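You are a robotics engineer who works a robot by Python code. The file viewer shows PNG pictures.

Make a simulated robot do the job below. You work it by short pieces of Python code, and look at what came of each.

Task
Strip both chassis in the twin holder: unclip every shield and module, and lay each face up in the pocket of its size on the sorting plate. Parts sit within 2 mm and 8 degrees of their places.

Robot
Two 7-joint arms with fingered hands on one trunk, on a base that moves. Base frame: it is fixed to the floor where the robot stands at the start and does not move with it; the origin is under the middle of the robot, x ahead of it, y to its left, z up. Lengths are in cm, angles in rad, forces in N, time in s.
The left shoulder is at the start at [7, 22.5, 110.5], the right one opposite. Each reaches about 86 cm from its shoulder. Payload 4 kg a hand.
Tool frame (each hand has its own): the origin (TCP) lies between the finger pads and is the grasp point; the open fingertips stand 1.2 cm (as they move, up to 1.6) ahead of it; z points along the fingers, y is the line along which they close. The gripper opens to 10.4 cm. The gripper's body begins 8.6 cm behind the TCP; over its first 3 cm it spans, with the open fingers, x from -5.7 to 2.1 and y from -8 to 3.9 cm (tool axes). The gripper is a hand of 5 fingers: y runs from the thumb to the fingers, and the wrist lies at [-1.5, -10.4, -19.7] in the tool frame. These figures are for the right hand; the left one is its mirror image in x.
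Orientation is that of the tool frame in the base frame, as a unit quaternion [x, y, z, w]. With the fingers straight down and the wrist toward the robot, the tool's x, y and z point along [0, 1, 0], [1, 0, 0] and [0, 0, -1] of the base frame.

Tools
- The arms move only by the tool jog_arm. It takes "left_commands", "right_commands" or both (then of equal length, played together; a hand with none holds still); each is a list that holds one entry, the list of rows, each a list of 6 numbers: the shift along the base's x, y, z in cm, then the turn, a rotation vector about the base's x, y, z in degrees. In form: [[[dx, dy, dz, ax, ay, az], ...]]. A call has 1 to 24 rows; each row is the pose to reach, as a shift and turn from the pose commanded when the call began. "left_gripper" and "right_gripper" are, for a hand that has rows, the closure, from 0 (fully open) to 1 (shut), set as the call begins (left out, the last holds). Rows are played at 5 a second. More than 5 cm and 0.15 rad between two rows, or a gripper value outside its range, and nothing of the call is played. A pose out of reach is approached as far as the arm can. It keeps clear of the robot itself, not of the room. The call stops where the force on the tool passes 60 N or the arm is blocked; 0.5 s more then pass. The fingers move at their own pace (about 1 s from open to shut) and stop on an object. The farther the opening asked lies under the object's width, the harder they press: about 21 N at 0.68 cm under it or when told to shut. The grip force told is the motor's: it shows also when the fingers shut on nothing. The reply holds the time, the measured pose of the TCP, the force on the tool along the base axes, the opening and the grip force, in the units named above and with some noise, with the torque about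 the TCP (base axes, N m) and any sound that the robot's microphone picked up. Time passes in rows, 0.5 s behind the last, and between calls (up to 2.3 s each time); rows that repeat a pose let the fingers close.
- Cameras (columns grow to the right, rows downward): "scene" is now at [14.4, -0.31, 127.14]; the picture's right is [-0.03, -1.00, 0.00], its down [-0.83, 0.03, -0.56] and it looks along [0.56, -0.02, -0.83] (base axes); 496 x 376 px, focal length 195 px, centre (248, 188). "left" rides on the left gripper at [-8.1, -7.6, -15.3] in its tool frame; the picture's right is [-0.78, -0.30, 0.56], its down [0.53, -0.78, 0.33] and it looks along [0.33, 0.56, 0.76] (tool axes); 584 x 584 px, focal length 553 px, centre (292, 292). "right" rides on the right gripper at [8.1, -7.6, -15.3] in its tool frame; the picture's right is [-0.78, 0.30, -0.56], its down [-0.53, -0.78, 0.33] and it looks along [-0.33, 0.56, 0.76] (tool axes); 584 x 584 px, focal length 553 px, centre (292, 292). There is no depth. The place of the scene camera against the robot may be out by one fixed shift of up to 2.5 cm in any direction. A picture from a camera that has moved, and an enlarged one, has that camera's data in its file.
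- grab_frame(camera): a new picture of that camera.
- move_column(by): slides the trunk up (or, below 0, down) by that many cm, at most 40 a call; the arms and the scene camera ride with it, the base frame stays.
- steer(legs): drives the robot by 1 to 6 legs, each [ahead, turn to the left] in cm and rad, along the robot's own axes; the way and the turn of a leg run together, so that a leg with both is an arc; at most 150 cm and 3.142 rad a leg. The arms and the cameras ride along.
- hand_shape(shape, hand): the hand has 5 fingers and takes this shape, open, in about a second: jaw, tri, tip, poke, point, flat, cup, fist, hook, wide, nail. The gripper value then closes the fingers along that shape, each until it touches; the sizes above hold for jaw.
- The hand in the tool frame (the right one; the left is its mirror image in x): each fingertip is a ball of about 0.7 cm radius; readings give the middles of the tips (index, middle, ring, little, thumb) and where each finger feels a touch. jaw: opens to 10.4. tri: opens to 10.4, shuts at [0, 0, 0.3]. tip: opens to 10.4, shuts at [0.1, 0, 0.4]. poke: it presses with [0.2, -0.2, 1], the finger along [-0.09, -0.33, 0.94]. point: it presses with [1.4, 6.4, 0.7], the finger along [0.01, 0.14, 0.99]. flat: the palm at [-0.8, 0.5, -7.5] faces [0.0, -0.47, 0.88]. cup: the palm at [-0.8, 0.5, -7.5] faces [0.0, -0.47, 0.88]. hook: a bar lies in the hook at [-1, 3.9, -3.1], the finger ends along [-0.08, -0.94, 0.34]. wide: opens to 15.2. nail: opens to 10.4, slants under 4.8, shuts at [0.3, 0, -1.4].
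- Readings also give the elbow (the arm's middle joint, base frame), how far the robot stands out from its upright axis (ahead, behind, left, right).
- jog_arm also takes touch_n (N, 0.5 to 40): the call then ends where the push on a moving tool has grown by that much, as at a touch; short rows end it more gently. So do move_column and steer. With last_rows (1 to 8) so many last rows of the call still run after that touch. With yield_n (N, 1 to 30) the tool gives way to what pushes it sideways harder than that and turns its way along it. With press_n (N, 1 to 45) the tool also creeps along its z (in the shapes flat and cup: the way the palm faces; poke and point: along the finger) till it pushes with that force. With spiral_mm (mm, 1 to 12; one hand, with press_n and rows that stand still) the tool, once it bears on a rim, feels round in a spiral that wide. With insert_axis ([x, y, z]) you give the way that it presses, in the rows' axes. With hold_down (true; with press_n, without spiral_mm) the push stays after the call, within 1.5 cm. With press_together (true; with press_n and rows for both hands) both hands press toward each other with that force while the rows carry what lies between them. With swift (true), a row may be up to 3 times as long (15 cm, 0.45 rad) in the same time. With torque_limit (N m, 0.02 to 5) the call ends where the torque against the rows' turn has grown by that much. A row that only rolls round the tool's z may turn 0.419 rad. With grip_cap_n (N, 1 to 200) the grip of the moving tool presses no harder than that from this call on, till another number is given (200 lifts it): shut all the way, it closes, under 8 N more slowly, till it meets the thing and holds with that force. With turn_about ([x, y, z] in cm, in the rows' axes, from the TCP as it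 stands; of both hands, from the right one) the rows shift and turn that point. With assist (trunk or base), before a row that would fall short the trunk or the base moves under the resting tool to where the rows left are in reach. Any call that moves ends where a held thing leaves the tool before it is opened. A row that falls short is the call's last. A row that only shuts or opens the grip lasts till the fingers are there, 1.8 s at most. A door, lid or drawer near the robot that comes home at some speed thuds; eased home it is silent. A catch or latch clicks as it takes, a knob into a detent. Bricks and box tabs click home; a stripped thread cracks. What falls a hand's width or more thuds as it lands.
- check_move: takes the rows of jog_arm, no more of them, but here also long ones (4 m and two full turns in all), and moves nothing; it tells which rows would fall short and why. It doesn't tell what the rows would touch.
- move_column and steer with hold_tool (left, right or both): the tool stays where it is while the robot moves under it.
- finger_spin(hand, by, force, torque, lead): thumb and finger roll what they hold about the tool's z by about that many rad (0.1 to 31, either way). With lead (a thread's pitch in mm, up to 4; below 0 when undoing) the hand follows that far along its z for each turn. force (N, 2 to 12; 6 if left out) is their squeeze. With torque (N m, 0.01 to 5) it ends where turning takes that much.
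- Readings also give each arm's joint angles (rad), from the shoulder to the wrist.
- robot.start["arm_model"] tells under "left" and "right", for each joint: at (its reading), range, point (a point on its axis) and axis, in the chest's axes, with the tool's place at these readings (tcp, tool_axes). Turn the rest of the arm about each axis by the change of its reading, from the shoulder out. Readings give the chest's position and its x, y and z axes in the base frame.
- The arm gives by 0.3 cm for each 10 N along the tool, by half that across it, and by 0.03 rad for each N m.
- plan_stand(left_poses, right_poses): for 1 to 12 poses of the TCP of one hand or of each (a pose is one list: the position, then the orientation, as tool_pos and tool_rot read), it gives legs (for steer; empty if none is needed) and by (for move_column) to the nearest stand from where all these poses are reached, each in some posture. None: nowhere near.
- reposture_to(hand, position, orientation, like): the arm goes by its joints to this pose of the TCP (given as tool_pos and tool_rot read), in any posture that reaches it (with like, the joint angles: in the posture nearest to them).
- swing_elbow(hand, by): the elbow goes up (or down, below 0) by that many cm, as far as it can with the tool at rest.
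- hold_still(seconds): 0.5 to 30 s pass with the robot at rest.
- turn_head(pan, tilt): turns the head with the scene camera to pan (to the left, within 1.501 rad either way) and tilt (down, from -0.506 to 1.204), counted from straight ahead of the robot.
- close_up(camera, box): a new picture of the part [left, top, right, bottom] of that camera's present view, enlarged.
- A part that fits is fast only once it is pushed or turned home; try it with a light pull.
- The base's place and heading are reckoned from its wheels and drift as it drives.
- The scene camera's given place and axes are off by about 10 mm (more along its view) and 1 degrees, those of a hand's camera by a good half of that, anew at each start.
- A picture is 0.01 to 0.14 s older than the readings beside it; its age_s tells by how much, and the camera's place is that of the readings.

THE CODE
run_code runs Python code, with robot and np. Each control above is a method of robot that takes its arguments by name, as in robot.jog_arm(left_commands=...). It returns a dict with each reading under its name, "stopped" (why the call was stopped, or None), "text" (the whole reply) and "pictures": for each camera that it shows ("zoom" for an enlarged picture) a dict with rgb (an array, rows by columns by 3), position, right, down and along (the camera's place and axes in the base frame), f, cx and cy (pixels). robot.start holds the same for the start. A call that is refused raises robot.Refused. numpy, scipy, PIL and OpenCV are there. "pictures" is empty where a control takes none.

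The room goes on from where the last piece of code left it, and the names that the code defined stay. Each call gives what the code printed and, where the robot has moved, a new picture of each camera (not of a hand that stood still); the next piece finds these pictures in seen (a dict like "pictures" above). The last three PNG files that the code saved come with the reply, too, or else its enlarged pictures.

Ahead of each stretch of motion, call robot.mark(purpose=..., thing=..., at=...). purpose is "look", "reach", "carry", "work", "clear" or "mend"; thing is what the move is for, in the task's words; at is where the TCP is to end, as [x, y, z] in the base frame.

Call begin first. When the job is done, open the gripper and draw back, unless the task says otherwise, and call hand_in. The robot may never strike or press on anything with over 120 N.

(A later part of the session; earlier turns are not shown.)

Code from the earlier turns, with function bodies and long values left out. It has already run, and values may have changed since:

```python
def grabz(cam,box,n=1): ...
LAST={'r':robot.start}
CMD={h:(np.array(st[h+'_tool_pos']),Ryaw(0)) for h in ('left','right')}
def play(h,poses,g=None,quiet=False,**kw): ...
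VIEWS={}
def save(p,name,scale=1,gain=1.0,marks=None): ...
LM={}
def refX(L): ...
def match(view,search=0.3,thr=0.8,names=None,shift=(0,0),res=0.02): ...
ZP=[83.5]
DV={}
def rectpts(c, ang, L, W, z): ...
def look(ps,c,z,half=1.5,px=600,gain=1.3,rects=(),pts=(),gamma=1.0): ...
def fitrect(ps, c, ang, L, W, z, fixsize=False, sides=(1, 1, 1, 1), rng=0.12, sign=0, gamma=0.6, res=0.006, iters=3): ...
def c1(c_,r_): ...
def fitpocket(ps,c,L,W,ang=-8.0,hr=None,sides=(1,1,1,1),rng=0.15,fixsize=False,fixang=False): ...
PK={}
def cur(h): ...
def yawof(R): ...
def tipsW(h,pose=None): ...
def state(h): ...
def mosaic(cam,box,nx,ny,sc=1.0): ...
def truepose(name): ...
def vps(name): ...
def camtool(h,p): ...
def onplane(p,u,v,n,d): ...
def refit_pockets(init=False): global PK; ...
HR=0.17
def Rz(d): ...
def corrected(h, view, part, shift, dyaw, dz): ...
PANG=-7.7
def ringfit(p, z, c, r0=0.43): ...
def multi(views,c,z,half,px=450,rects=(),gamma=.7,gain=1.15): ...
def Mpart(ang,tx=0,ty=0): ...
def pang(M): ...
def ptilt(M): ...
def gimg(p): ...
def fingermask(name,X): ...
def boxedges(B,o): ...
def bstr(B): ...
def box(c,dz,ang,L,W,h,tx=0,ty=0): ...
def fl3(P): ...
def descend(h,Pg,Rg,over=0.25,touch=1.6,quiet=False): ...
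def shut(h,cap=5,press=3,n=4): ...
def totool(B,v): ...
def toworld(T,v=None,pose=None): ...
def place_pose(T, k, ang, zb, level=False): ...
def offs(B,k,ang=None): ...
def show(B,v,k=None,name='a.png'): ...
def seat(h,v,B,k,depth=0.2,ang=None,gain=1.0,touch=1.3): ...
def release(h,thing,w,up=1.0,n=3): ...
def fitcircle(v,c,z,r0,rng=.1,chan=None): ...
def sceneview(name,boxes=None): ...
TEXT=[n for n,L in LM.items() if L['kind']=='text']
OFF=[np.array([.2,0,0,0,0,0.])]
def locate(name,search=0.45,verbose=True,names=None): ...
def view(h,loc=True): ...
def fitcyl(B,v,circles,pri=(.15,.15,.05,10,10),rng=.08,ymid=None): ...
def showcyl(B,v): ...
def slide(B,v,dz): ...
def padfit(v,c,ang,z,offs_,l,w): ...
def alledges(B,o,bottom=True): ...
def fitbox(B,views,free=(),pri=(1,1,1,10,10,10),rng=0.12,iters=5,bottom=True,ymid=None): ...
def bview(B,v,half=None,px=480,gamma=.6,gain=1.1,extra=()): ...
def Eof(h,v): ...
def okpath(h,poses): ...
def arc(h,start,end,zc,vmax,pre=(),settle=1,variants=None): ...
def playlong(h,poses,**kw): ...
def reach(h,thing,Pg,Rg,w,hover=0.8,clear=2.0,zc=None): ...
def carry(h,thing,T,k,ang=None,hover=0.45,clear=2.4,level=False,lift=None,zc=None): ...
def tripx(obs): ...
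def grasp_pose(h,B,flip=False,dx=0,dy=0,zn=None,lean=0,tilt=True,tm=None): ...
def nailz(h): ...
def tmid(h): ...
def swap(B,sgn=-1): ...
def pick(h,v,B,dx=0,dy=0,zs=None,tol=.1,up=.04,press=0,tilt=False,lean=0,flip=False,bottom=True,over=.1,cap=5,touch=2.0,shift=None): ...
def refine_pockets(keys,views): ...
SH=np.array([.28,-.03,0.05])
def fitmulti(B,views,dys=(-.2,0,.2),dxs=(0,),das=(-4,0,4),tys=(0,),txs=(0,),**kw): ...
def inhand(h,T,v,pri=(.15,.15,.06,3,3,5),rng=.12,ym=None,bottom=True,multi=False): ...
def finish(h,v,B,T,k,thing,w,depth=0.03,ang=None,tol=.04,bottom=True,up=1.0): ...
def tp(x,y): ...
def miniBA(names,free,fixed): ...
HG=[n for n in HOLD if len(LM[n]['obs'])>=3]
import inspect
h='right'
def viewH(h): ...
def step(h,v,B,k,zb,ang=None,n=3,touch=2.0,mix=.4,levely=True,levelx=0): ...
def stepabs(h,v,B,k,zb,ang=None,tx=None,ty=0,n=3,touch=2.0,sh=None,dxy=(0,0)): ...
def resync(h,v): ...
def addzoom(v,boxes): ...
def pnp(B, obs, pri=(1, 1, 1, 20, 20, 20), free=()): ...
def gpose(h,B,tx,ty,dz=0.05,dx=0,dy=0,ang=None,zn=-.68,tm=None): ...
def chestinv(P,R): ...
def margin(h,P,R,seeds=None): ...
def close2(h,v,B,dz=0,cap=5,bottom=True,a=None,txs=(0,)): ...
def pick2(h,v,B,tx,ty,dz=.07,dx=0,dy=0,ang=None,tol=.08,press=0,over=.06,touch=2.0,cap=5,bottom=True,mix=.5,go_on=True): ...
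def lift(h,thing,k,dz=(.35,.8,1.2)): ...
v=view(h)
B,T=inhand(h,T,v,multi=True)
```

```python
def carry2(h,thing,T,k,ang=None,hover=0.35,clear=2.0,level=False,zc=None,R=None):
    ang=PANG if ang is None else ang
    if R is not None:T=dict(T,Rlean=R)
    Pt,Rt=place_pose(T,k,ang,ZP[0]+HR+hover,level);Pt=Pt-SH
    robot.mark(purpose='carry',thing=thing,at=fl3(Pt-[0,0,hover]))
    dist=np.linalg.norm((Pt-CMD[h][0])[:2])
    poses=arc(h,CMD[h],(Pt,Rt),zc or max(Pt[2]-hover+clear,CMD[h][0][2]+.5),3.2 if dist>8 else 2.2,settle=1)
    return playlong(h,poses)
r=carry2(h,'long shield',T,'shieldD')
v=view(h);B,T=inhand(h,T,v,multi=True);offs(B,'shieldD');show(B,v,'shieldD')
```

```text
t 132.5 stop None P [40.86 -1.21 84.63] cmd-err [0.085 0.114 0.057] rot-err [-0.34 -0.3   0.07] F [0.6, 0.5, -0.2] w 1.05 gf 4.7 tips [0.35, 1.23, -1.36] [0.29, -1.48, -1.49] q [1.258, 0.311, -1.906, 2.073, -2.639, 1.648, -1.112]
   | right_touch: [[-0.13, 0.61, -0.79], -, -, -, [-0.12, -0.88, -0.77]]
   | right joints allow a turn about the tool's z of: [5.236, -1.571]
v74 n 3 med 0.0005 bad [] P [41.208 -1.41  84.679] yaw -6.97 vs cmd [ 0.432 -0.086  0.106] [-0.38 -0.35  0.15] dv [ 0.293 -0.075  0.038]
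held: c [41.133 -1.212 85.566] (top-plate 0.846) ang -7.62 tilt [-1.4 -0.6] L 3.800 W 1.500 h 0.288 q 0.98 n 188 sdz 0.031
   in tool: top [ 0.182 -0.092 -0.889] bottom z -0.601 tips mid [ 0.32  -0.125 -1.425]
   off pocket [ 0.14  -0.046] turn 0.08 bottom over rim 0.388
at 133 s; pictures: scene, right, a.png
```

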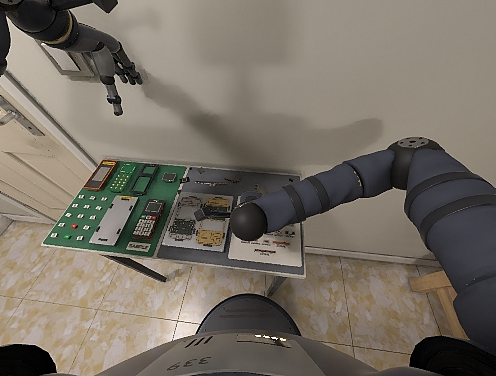

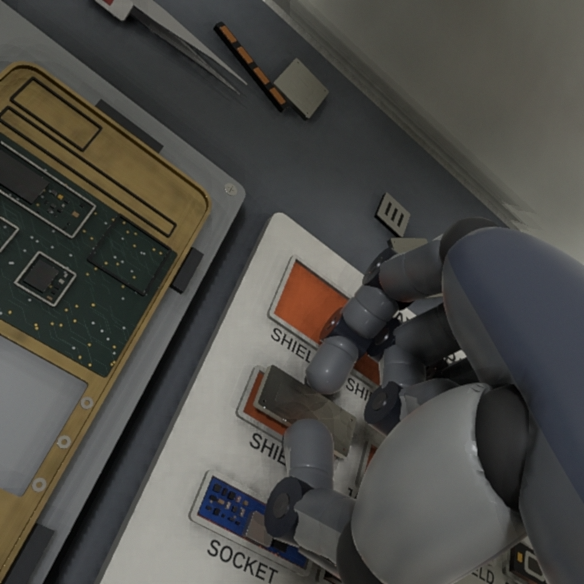

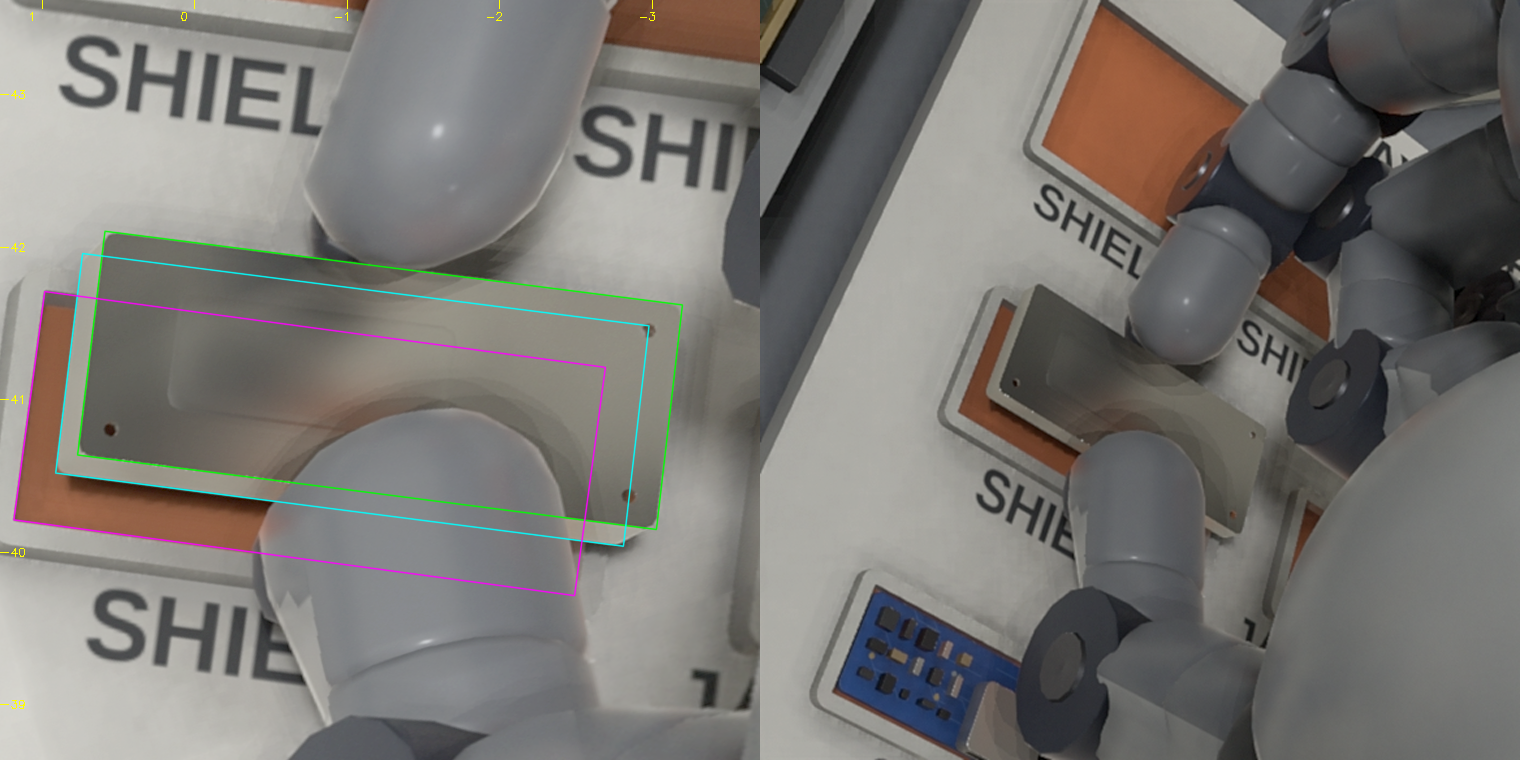

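```python
addzoom(v,[[200,5,340,145],[350,170,450,270]])
r=step(h,v,B,'shieldD',0.09)
v=view(h);B,T=inhand(h,T,v,pri=(.1,.1,.03,2,2,3),rng=.05);offs(B,'shieldD');show(B,v,'shieldD')
```

```text
off pocket [ 0.14  -0.046] turn 0.08 bottom over rim 0.388
t 133.3 stop None P [40.69 -1.23 84.33] cmd-err [-0.006  0.071  0.055] rot-err [-0.18 -0.3   0.31] F [-0.3, -0.2, -0.2] w 1.05 gf 4.9 tips [0.35, 1.23, -1.36] [0.29, -1.48, -1.49] q [1.253, 0.307, -1.909, 2.07, -2.644, 1.644, -1.11]
   | right_touch: [[-0.15, 0.7, -0.83], -, -, -, [-0.2, -0.86, -0.78]]
   | right joints allow a turn about the tool's z of: [5.236, -1.571]
v75 n 3 med 0.0027 bad [] P [41.089 -1.317 84.412] yaw -6.85 vs cmd [ 0.394 -0.016  0.137] [-0.26 -0.24  0.35] dv [ 0.171 -0.027 -0.01 ]
held: c [41.018 -1.124 85.293] (top-plate 0.573) ang -7.52 tilt [-1.5 -0.5] L 3.800 W 1.500 h 0.288 q 0.99 n 187 sdz 0.023
   in tool: top [ 0.179 -0.089 -0.883] bottom z -0.594 tips mid [ 0.32  -0.125 -1.425]
   off pocket [0.025 0.042] turn 0.18 bottom over rim 0.115
at 133 s; pictures: scene, a.png
```

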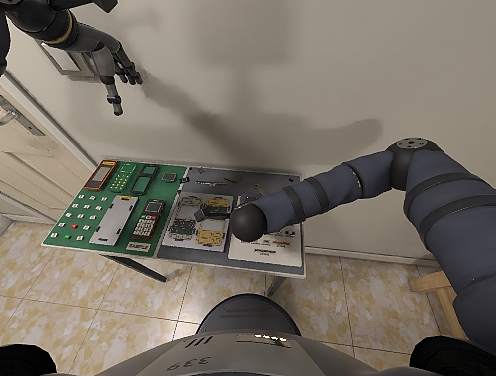

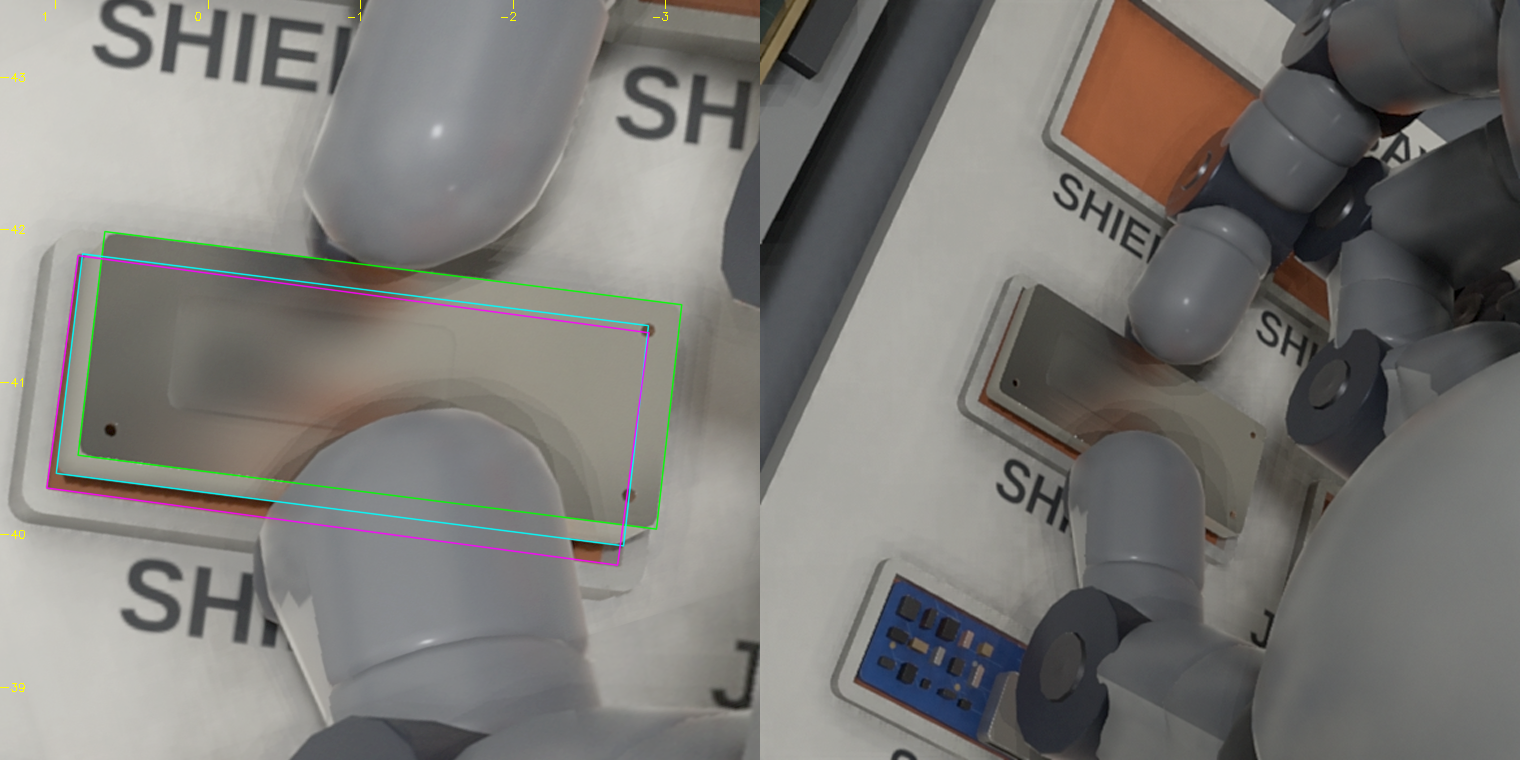

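```python
v,B,T=finish(h,v,B,T,'shieldD','long shield',1.55,depth=0.05)
```

```text
off pocket [0.025 0.042] turn 0.18 bottom over rim 0.115
t 135.0 stop stopped in row 4 (right hand): the force on the tool changed by as much as was asked; the commanded pose now lies on the row's line, as far along as the tool got P [40.7  -1.21 84.27] cmd-err [0.022 0.121 0.16 ] rot-err [-0.09 -0.22  0.31] F [-1.3, -0.4, 1.2] w 1.06 gf 4.7 tips [0.35, 1.23, -1.36] [0.29, -1.48, -1.49] q [1.25, 0.305, -1.913, 2.066, -2.648, 1.642, -1.108]
   | right_touch: [[0.04, 0.68, -0.7], -, -, -, [-0.11, -0.91, -0.81]]
   | right joints allow a turn about the tool's z of: [5.236, -1.571]
   | stopped in row 4 (right hand): the force on the tool changed by as much as was asked; the commanded pose now lies on the row's line, as far along as the tool got
v76 n 2 med 0.0006 bad [] P [41.037 -1.295 84.239] yaw -6.87 vs cmd [0.359 0.036 0.173] [-0.32 -0.3   0.34] dv [ 0.356 -0.099  0.013]
held: c [40.966 -1.117 85.111] (top-plate 0.391) ang -7.48 tilt [-0.5  0.3] L 3.800 W 1.500 h 0.288 q 0.99 n 180 sdz 0.014
   in tool: top [ 0.164 -0.087 -0.873] bottom z -0.585 tips mid [ 0.32  -0.125 -1.425]
   off pocket [-0.022  0.053] turn 0.22 bottom over rim -0.068
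NOT released
at 135 s; pictures: scene, a.png
```

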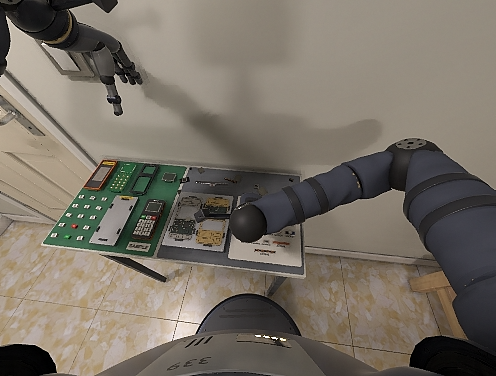

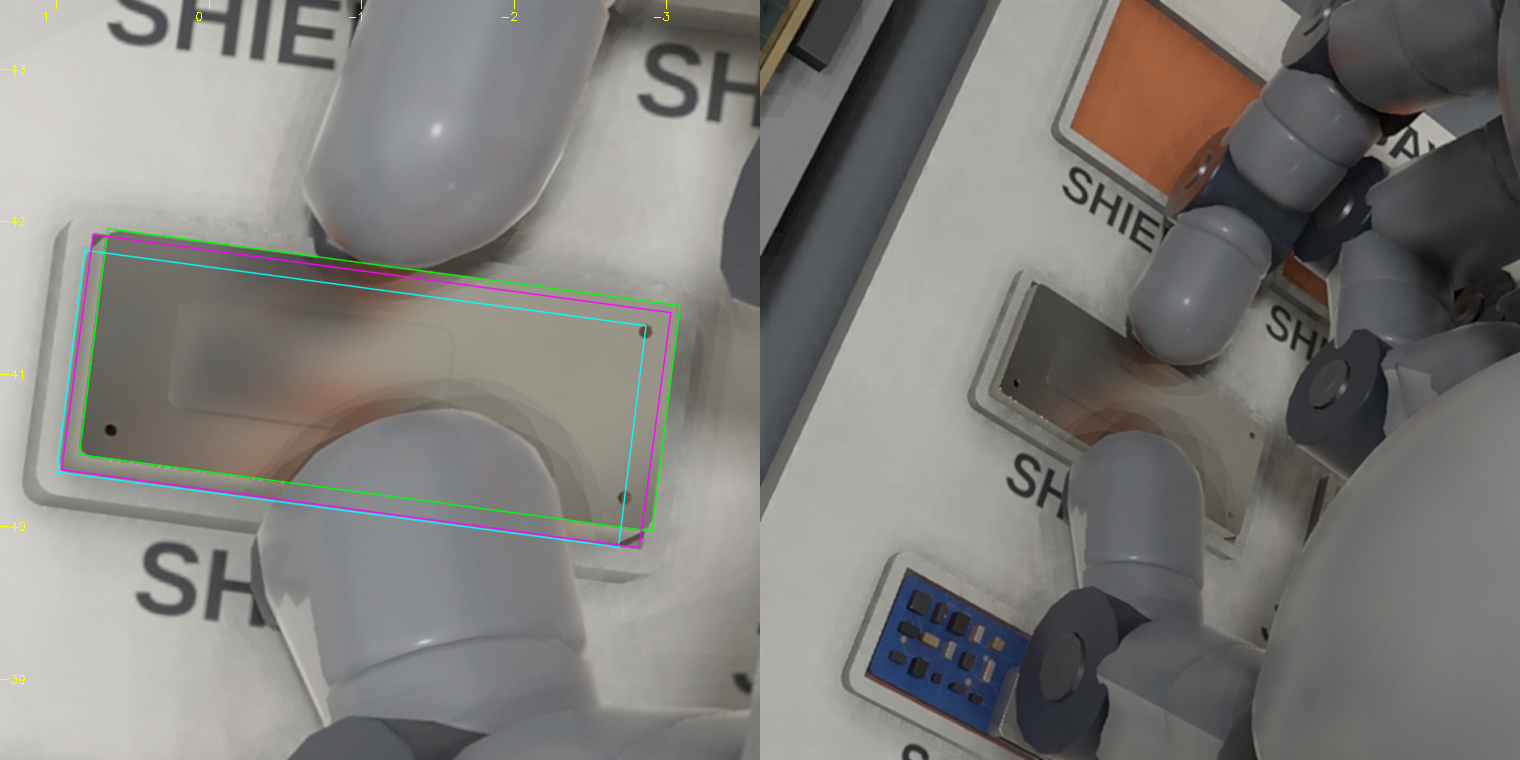

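```python
P,R=CMD[h]
r=play(h,[(P+[0.015,-.045,.02],Rz(-.2)@R)]*2)
v=view(h);B,T=inhand(h,T,v,pri=(.07,.07,.015,1,1.5,2),rng=.04,bottom=False);offs(B,'shieldD');show(B,v,'shieldD')
```

```text
t 135.4 stop None P [40.71 -1.2  84.27] cmd-err [0.017 0.176 0.184] rot-err [-0.18 -0.3   0.02] F [0.0, 0.1, 0.9] w 1.05 gf 4.8 tips [0.35, 1.23, -1.36] [0.29, -1.48, -1.49] q [1.248, 0.304, -1.909, 2.065, -2.646, 1.649, -1.101]
   | right_touch: [[0.1, 0.73, -0.85], -, -, -, [-0.1, -0.9, -0.8]]
   | right joints allow a turn about the tool's z of: [5.236, -1.571]
v77 n 2 med 0.0007 bad [] P [41.034 -1.279 84.263] yaw -7.32 vs cmd [0.341 0.097 0.177] [-0.21 -0.29  0.08] dv [ 0.235 -0.139  0.094]
held: c [40.963 -1.097 85.134] (top-plate 0.414) ang -7.89 tilt [-0.5  0.3] L 3.800 W 1.500 h 0.288 q 0.99 n 129 sdz 0.014
   in tool: top [ 0.168 -0.089 -0.872] bottom z -0.583 tips mid [ 0.32  -0.125 -1.425]
   off pocket [-0.025  0.073] turn -0.19 bottom over rim -0.045
at 135 s; pictures: scene, a.png
```

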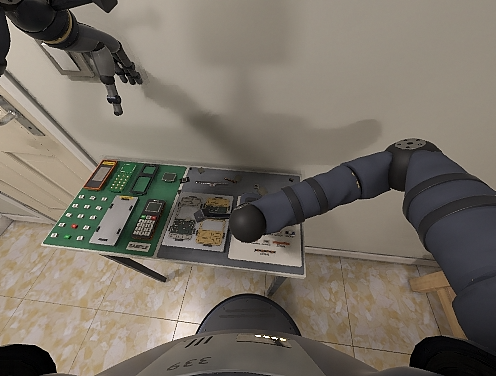

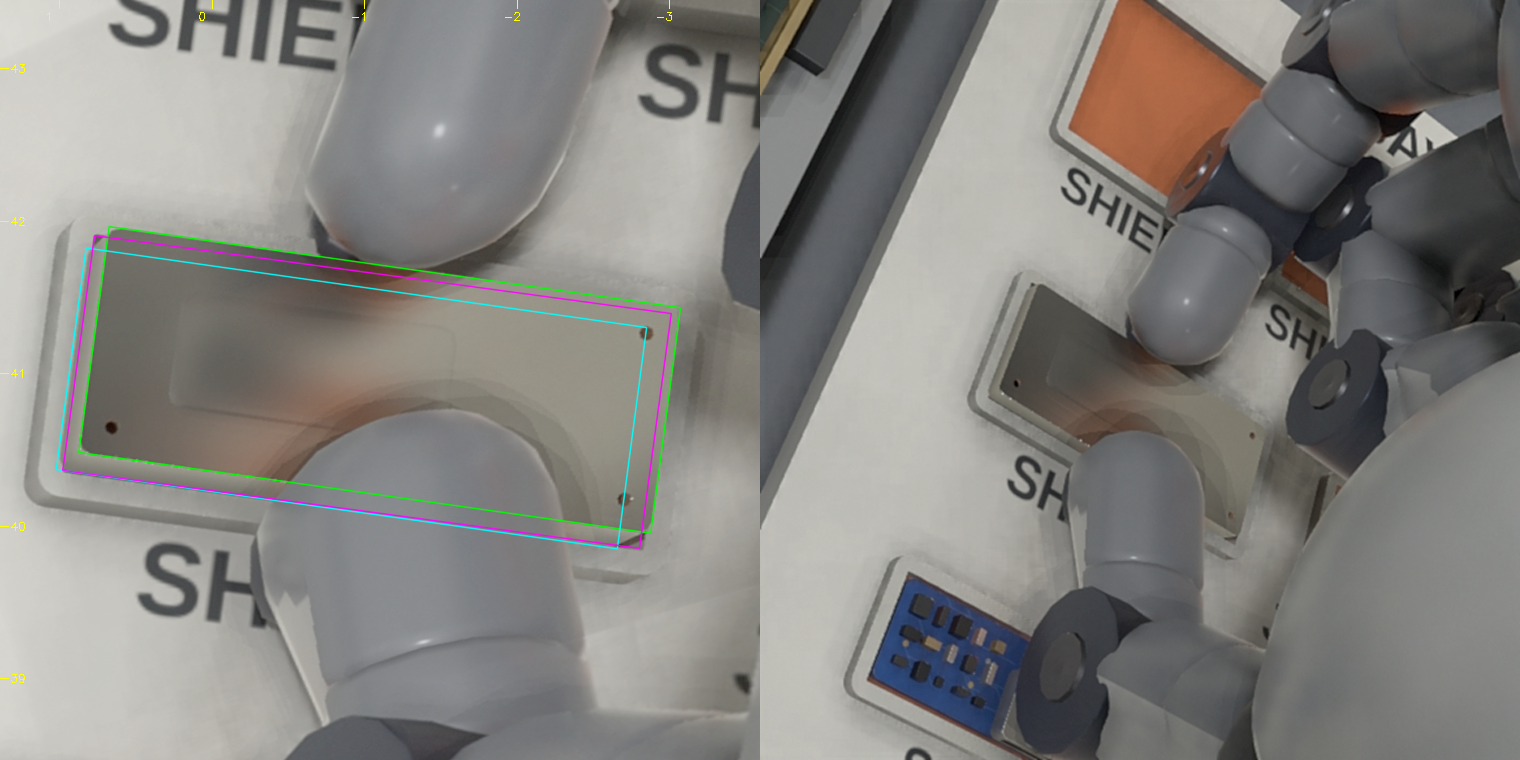

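```python
a=grabz('right',[230,355,300,425],4);b=grabz('right',[310,405,380,475],4)
save(np.hstack([a['rgb'],b['rgb']]),'a.png',scale=1.4,gain=1.5)
print([ (n,LM[n]['X'].round(1)) for n in TEXT if 'v77' in LM[n]['obs'] or 'v74' in LM[n]['obs']])
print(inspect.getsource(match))
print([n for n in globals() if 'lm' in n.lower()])
n0=TEXT[0];print({k:(type(x),getattr(x,'shape',None)) for k,x in LM[n0].items()})
```

```text
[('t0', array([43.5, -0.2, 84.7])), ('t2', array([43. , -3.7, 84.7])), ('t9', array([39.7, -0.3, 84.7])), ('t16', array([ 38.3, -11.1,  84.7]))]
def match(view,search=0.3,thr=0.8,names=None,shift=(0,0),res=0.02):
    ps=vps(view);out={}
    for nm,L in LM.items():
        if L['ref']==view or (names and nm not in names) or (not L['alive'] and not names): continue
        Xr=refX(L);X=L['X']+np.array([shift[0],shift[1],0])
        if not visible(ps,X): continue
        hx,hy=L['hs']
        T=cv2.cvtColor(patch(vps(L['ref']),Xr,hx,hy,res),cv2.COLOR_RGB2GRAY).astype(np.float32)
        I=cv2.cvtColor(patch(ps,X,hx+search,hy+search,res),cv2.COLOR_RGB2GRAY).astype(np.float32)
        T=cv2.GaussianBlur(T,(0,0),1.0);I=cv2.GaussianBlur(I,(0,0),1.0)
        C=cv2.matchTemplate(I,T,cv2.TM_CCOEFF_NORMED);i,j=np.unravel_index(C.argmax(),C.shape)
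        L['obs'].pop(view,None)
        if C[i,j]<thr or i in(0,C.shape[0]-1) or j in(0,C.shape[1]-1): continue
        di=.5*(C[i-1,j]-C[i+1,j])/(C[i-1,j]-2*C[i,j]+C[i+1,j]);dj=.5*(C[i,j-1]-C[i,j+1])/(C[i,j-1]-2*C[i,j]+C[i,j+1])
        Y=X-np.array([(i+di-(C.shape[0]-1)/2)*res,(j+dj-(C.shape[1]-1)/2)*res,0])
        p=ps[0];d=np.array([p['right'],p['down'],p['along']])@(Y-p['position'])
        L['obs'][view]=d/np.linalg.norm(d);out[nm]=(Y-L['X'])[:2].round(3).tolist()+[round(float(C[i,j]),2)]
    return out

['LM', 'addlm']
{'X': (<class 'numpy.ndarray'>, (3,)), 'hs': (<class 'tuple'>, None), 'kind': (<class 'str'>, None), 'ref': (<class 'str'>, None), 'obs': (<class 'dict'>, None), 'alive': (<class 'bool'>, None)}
at 135 s; pictures: a.png
```

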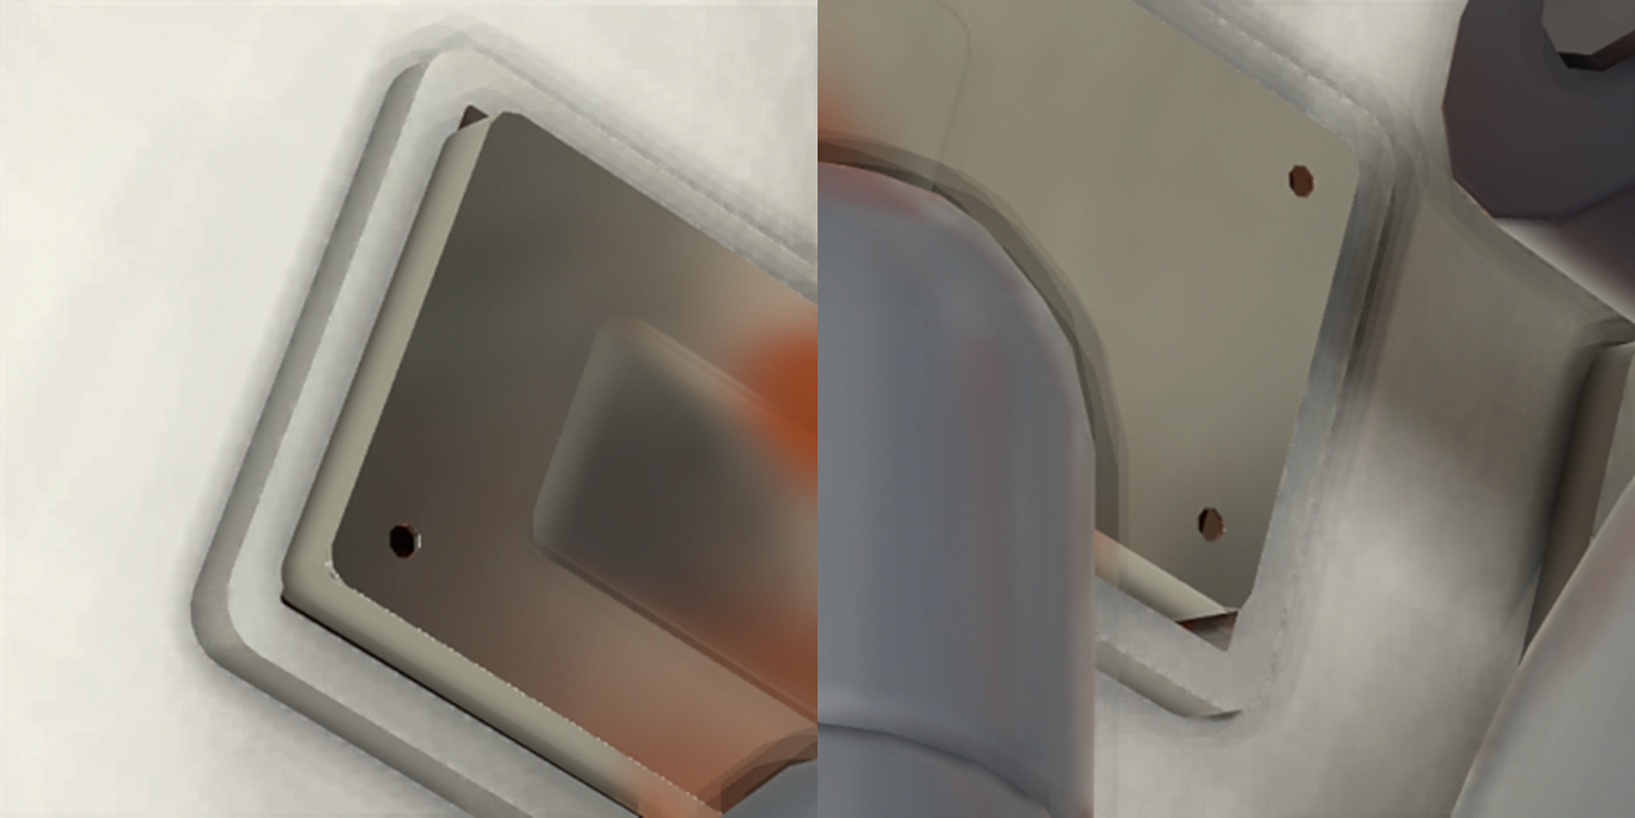

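```python
def staticpose(v,names=None):
    o=OFF[0].copy();d=DV[v].copy();OFF[0][:]=0
    P,R=locate(v,names=names or HG,verbose=False);n=sum(v in LM[k]['obs'] for k in (names or HG));ds=DV[v].copy()
    OFF[0][:]=o;DV[v]=d;return P,R,n,ds
for vv in ('v74','v75','v76','v77'):
    P,R,n,ds=staticpose(vv);Pp,Rp=truepose(vv);print(vv,n,P,'yaw %.2f'%yawof(R),'plate-frame minus static',Pp-P,'%.2f'%(yawof(Rp)-yawof(R)))
```

```text
v74 17 [40.935 -1.335 84.681] yaw -6.98 plate-frame minus static [ 0.273 -0.075 -0.003] 0.00
v75 16 [40.827 -1.244 84.396] yaw -6.80 plate-frame minus static [ 0.263 -0.073  0.016] -0.05
v76 18 [40.77  -1.216 84.256] yaw -6.82 plate-frame minus static [ 0.267 -0.079 -0.017] -0.04
v77 17 [40.775 -1.205 84.235] yaw -7.34 plate-frame minus static [ 0.259 -0.074  0.028] 0.02
at 135 s; pictures: none, as the robot has not moved
```

```python
P,R=CMD[h]
r=play(h,[(P+[0.0,-.10,.04],R)]*2)
v=view(h);B,T=inhand(h,T,v,pri=(.07,.07,.015,1,1.5,2),rng=.04,bottom=False);offs(B,'shieldD');print(staticpose(v)[0])
a=grabz('right',[230,355,300,425],2);b=grabz('right',[310,405,380,475],2)
save(np.hstack([a['rgb'],b['rgb']]),'a.png',scale=1.2,gain=1.5)
```

```text
t 135.9 stop None P [40.72 -1.39 84.32] cmd-err [0.027 0.086 0.194] rot-err [-0.18 -0.3   0.02] F [0.5, -0.6, -0.1] w 1.05 gf 5.0 tips [0.35, 1.23, -1.36] [0.29, -1.48, -1.49] q [1.25, 0.307, -1.909, 2.068, -2.644, 1.649, -1.103]
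   | right_touch: [[-0.05, 0.62, -0.78], -, -, -, [-0.15, -0.87, -0.83]]
   | right joints allow a turn about the tool's z of: [5.236, -1.571]
v78 n 2 med 0.0003 bad [] P [41.054 -1.386 84.326] yaw -7.36 vs cmd [0.361 0.09  0.2  ] [-0.28 -0.22  0.04] dv [ 0.27  -0.162  0.003]
held: c [40.986 -1.199 85.194] (top-plate 0.474) ang -8.00 tilt [-0.9 -0.5] L 3.800 W 1.500 h 0.288 q 0.99 n 133 sdz 0.014
   in tool: top [ 0.173 -0.087 -0.87 ] bottom z -0.582 tips mid [ 0.32  -0.125 -1.425]
   off pocket [-0.004 -0.033] turn -0.30 bottom over rim 0.016
[40.777 -1.304 84.347]
at 136 s; pictures: scene, a.png
```

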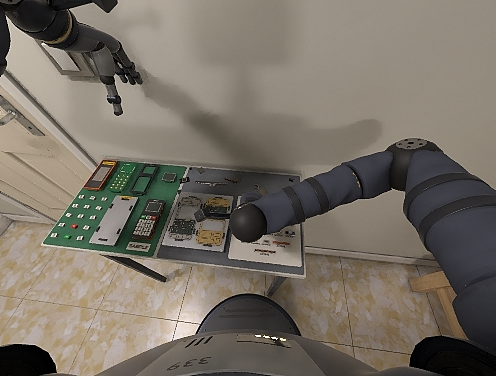

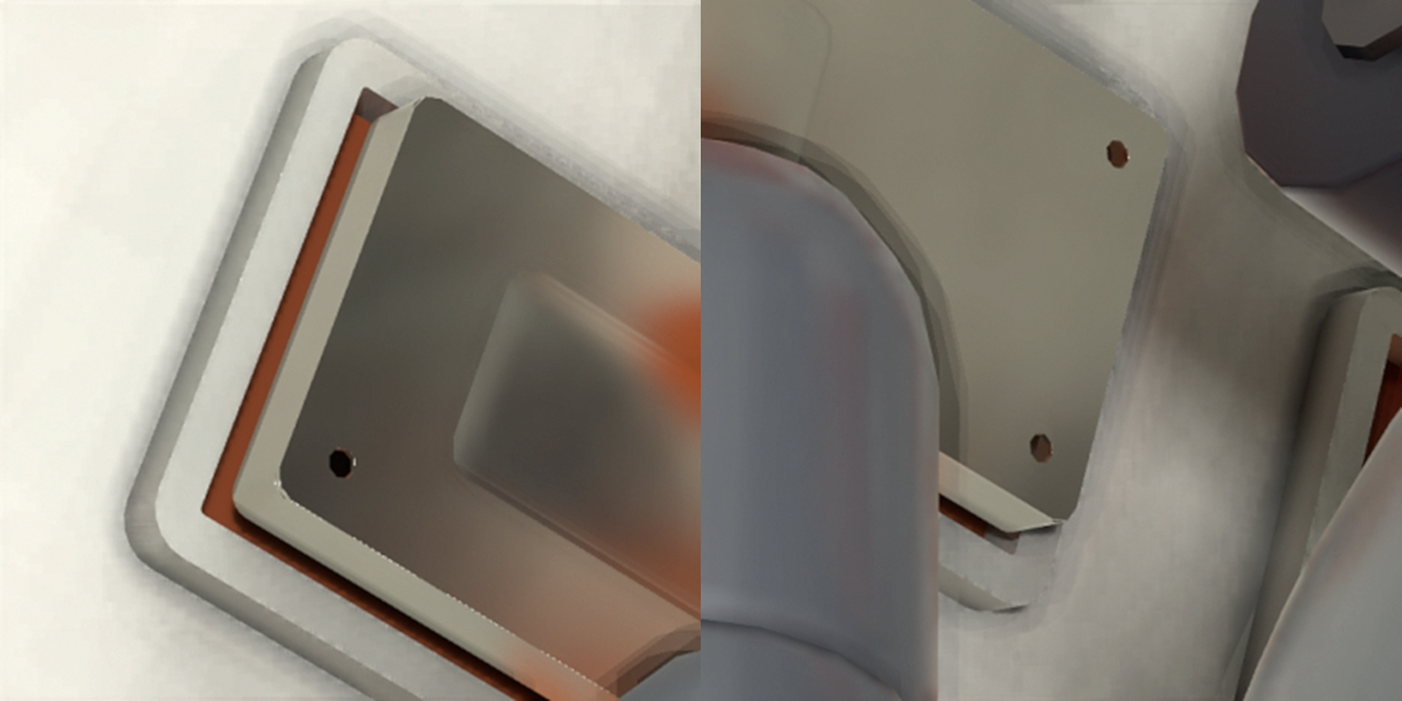

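```python
P,R=CMD[h]
r=play(h,[(P+[0.0,.015,-.05],R),(P+[0.0,.02,-.10],R)],touch_n=2.0)
v=view(h);B,T=inhand(h,T,v,pri=(.07,.07,.015,1,1.5,2),rng=.04,bottom=False);d,da,cb=offs(B,'shieldD');print(staticpose(v)[0])
a=grabz('right',[230,355,300,425],2);b=grabz('right',[310,405,380,475],2)
save(np.hstack([a['rgb'],b['rgb']]),'a.png',scale=1.2,gain=1.5)
def letgo(h,thing,k,B,w,ang=None,up=1.0):
    release(h,thing,w,up=up);v=view(h)
    Bc=dict(B);Bc['c']=np.r_[PK[k][0],ZP[0]+B['h']];Bc['M']=Mpart(PANG if ang is None else ang)
    Bc=fitbox(Bc,[v],pri=(.1,.1,.05,3,3,3),bottom=False,rng=.06);print('lies:',bstr(Bc));show(Bc,v,k,'b.png');return v
if np.abs(d).max()<.035: v=letgo(h,'long shield','shieldD',B,1.55)
```

```text
t 136.7 stop None P [40.75 -1.29 84.23] cmd-err [0.057 0.166 0.204] rot-err [-0.11 -0.38  0.02] F [-0.3, -0.4, 1.9] w 1.03 gf 5.2 tips [0.34, 1.18, -1.26] [0.21, -1.5, -1.56] q [1.25, 0.309, -1.911, 2.068, -2.646, 1.648, -1.103]
   | right_touch: [[-0.05, 0.71, -0.77], -, -, -, [-0.23, -0.82, -0.74]]
   | right joints allow a turn about the tool's z of: [5.236, -1.745]
v79 n 3 med 0.0013 bad [] P [41.105 -1.487 84.27 ] yaw -7.39 vs cmd [ 0.413 -0.032  0.245] [-0.31 -0.33  0.02] dv [ 0.268 -0.134  0.151]
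held: c [41.05  -1.319 85.144] (top-plate 0.424) ang -8.84 tilt [-1.1 -2.4] L 3.800 W 1.500 h 0.288 q 0.56 n 84 sdz 0.015
   in tool: top [ 0.156 -0.071 -0.875] bottom z -0.587 tips mid [ 0.275 -0.16  -1.41 ]
   off pocket [ 0.057 -0.162] turn -1.14 bottom over rim -0.034
[40.843 -1.408 84.243]
at 137 s; pictures: scene, a.png
```

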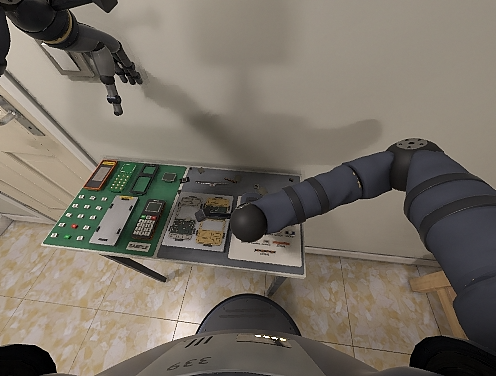

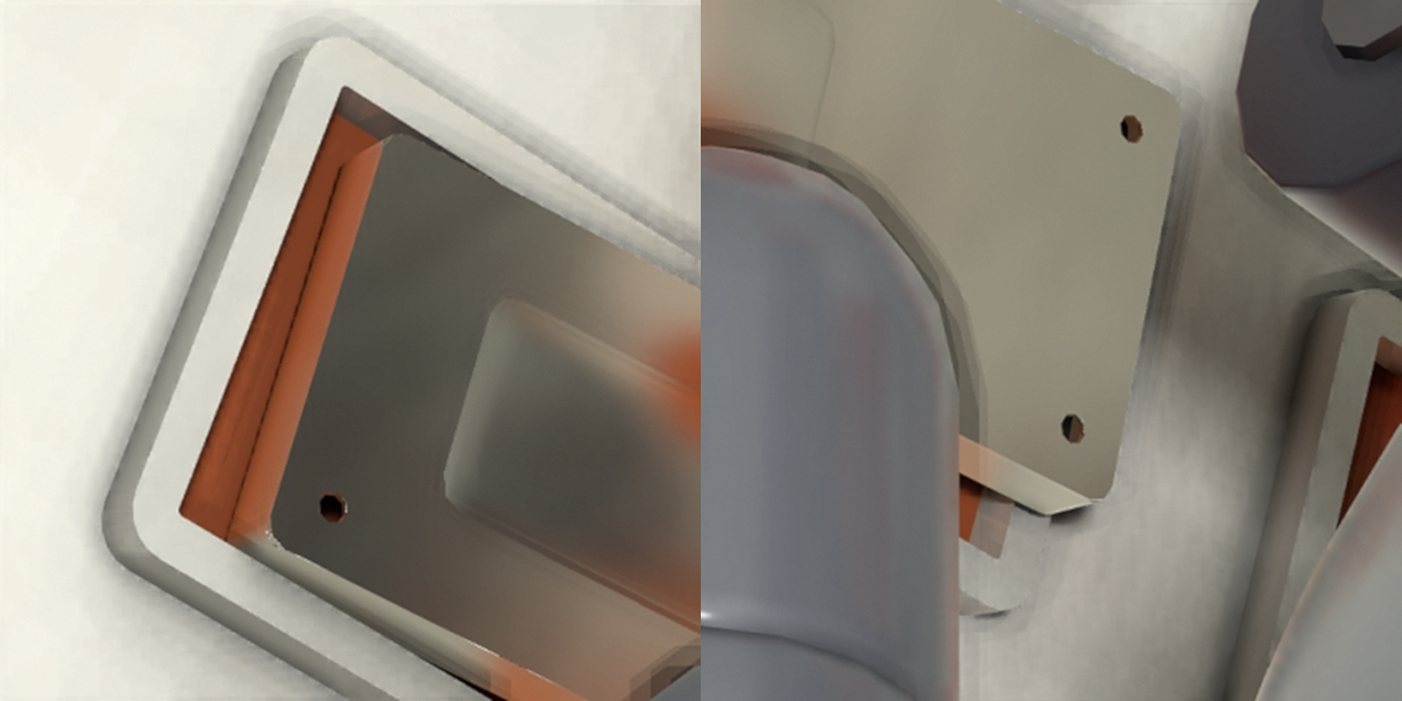

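```python
v=view(h);print(staticpose(v)[0])
B0=toworld(T,v)
B=fitmulti(B0,[v],dys=(-.08,0,.08),dxs=(-.1,0,.1),das=(-2,0,2,4),tys=(-4,0),pri=(.15,.15,.04,3,4,4),rng=.07,bottom=False);print(bstr(B));offs(B,'shieldD');T=totool(B,v);print(T['c'])
show(B,v,'shieldD')
```

```text
v80 n 3 med 0.0013 bad [] P [41.105 -1.487 84.271] yaw -7.39 vs cmd [ 0.413 -0.032  0.245] [-0.31 -0.33  0.02] dv [ 0.267 -0.134  0.151]
[40.842 -1.408 84.243]
c [41.017 -1.322 85.133] (top-plate 0.413) ang -4.90 tilt [-1.9 -3.1] L 3.800 W 1.500 h 0.288 q 0.97 n 130 sdz 0.033
   off pocket [ 0.02  -0.169] turn 2.80 bottom over rim -0.045
[ 0.149 -0.104 -0.864]
at 137 s; pictures: a.png
```

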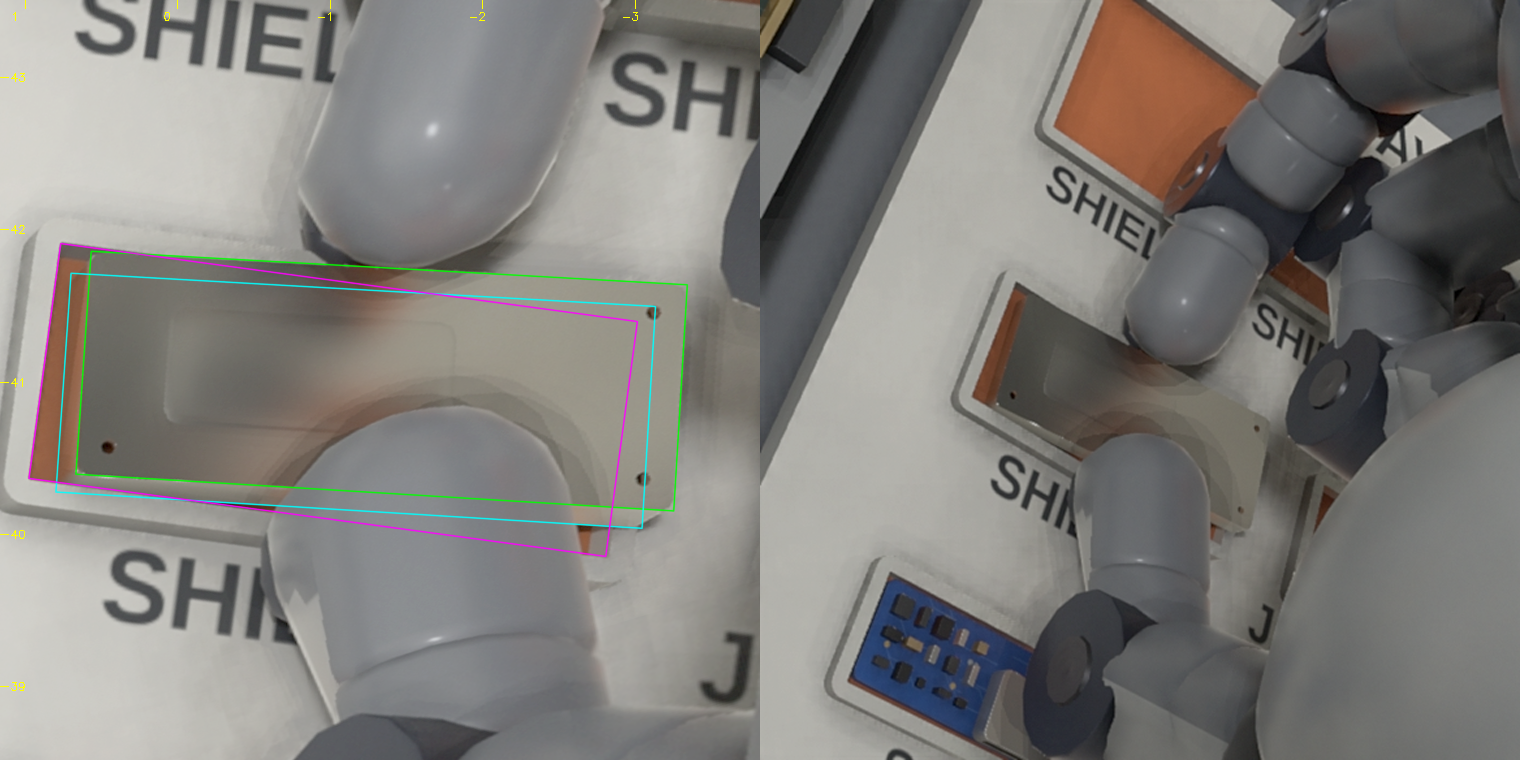

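```python
def nudge(h,v,B,k,dz=0,ang=None,dxy=(0,0),n=3,hold=0,gain=1.0,touch=None):
    d,da,cb=offs(B,k,ang);Pv,Rv=truepose(v);Pc,Rc=CMD[h];off=Pv-cb;poses=[]
    for i in range(1,n+1):
        f=i/n;Q=Rz(-da*f);poses.append((Pc+Q@off-off+np.r_[(-d*gain+dxy)*f,dz*min(1,2*f) if dz>0 else dz*f],Q@Rc))
    return play(h,poses+[poses[-1]]*hold,**({'touch_n':touch} if touch else {}))
r=nudge(h,v,B,'shieldD',dz=.06,dxy=(0,-.02))
def relook(h,T,k,ang=None,bottom=False):
    v=view(h)
    B=fitmulti(toworld(T,v),[v],dys=(-.06,0,.06),dxs=(-.07,.07),das=(-2,0,2),tys=(-3,0,3),pri=(.12,.12,.03,3,4,4),rng=.05,bottom=bottom);print(bstr(B));offs(B,k,ang);T=totool(B,v);print('in tool',T['c'])
    show(B,v,k);return v,B,T
v,B,T=relook(h,T,'shieldD')
```

```text
off pocket [ 0.02  -0.169] turn 2.80 bottom over rim -0.045
t 137.6 stop None P [40.76 -1.26 84.3 ] cmd-err [0.095 0.052 0.214] rot-err [-0.11 -0.38  0.07] F [0.1, -1.3, 1.1] w 1.02 gf 5.1 tips [0.34, 1.18, -1.26] [0.21, -1.5, -1.56] q [1.285, 0.274, -1.95, 2.051, -2.606, 1.651, -1.023]
   | right_touch: [[-0.03, 0.72, -0.73], -, -, -, [-0.23, -0.72, -0.81]]
   | right joints allow a turn about the tool's z of: [5.236, -1.745]
v81 no landmarks; P [40.971 -1.255 84.371] vs cmd [0.306 0.057 0.285]
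c [40.892 -1.049 85.237] (top-plate 0.517) ang -7.94 tilt [-2.3 -4.8] L 3.800 W 1.500 h 0.288 q 0.98 n 131 sdz 0.026
   off pocket [-0.108  0.097] turn -0.24 bottom over rim 0.060
in tool [ 0.187 -0.108 -0.868]
at 138 s; pictures: scene, a.png
```

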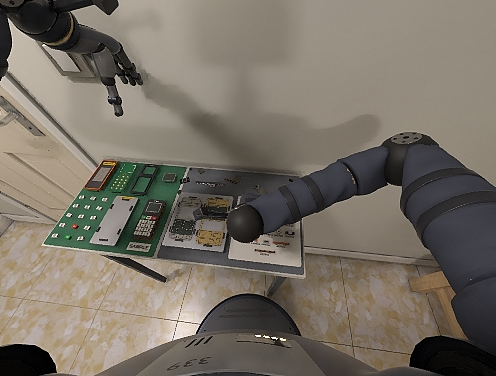

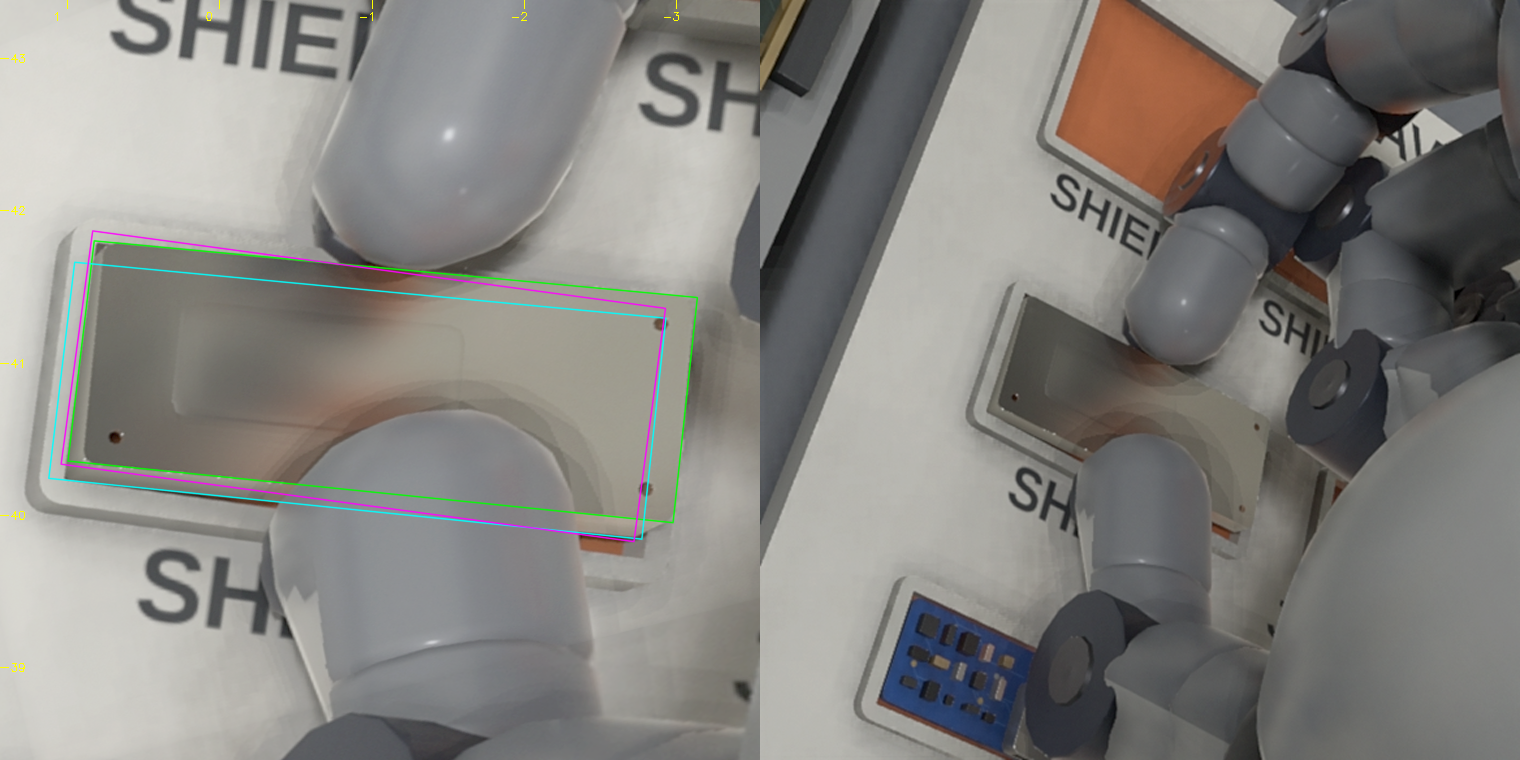

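```python
save(np.hstack([look(vps('v74'),np.array([41,-0.5]),ZP[0],7,800,gamma=.7,gain=1.1,pts=[LM[n]['X'] for n in TEXT]),look(vps('v81'),np.array([41,-0.5]),ZP[0],7,800,gamma=.7,gain=1.1)]),'a.png')
print({n:(LM[n]['X'].round(2)[:2].tolist(),LM[n]['hs']) for n in TEXT})
```

```text
{'t0': ([43.54, -0.15], (0.3, 0.6)), 't1': ([43.36, -1.45], (0.3, 0.6)), 't2': ([43.05, -3.73], (0.3, 0.6)), 't3': ([42.88, -5.02], (0.3, 0.6)), 't4': ([42.6, -7.45], (0.3, 0.6)), 't5': ([42.43, -8.74], (0.3, 0.6)), 't6': ([42.08, -11.01], (0.3, 0.6)), 't7': ([41.91, -12.3], (0.3, 0.6)), 't8': ([41.62, -14.62], (0.3, 0.6)), 't9': ([39.68, -0.32], (0.3, 0.6)), 't10': ([39.51, -1.62], (0.3, 0.6)), 't11': ([39.18, -4.23], (0.3, 0.6)), 't12': ([39.05, -5.18], (0.3, 0.6)), 't13': ([38.85, -7.36], (0.3, 0.6)), 't14': ([38.72, -8.31], (0.3, 0.6)), 't15': ([38.5, -9.81], (0.3, 0.6)), 't16': ([38.33, -11.1], (0.3, 0.6)), 't17': ([38.01, -12.94], (0.3, 0.6)), 't18': ([37.84, -14.22], (0.3, 0.6)), 't19': ([36.28, 0.04], (0.3, 0.6)), 't20': ([35.81, -3.81], (0.3, 0.6)), 't21': ([35.49, -6.61], (0.3, 0.6)), 't22': ([35.32, -7.9], (0.3, 0.6)), 't23': ([35.08, -9.47], (0.3, 0.6)), 't24': ([34.91, -10.75], (0.3, 0.6)), 't25': ([34.68, -12.63], (0.3, 0.6)), 't26': ([34.51, -13.92], (0.3, 0.6)), 't27': ([33.23, 0.09], (0.3, 0.6)), 't28': ([33.06, -1.2], (0.3, 0.6)), 't29': ([32.46, -5.67], (0.3, 0.6)), 't30': ([32.29, -6.97], (0.3, 0.6)), 't31': ([31.91, -9.74], (0.3, 0.6)), 't32': ([31.74, -11.03], (0.3, 0.6)), 't33': ([29.87, -5.09], (0.3, 0.6)), 't34': ([29.7, -6.38], (0.3, 0.6)), 't35': ([47.0, -5.1], (0.55, 0.7)), 't36': ([46.82, -6.47], (0.55, 0.7)), 't37': ([46.63, -7.84], (0.55, 0.7)), 't38': ([46.45, -9.21], (0.55, 0.7)), 't39': ([46.21, -10.97], (0.55, 0.7))}
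at 138 s; pictures: a.png
```

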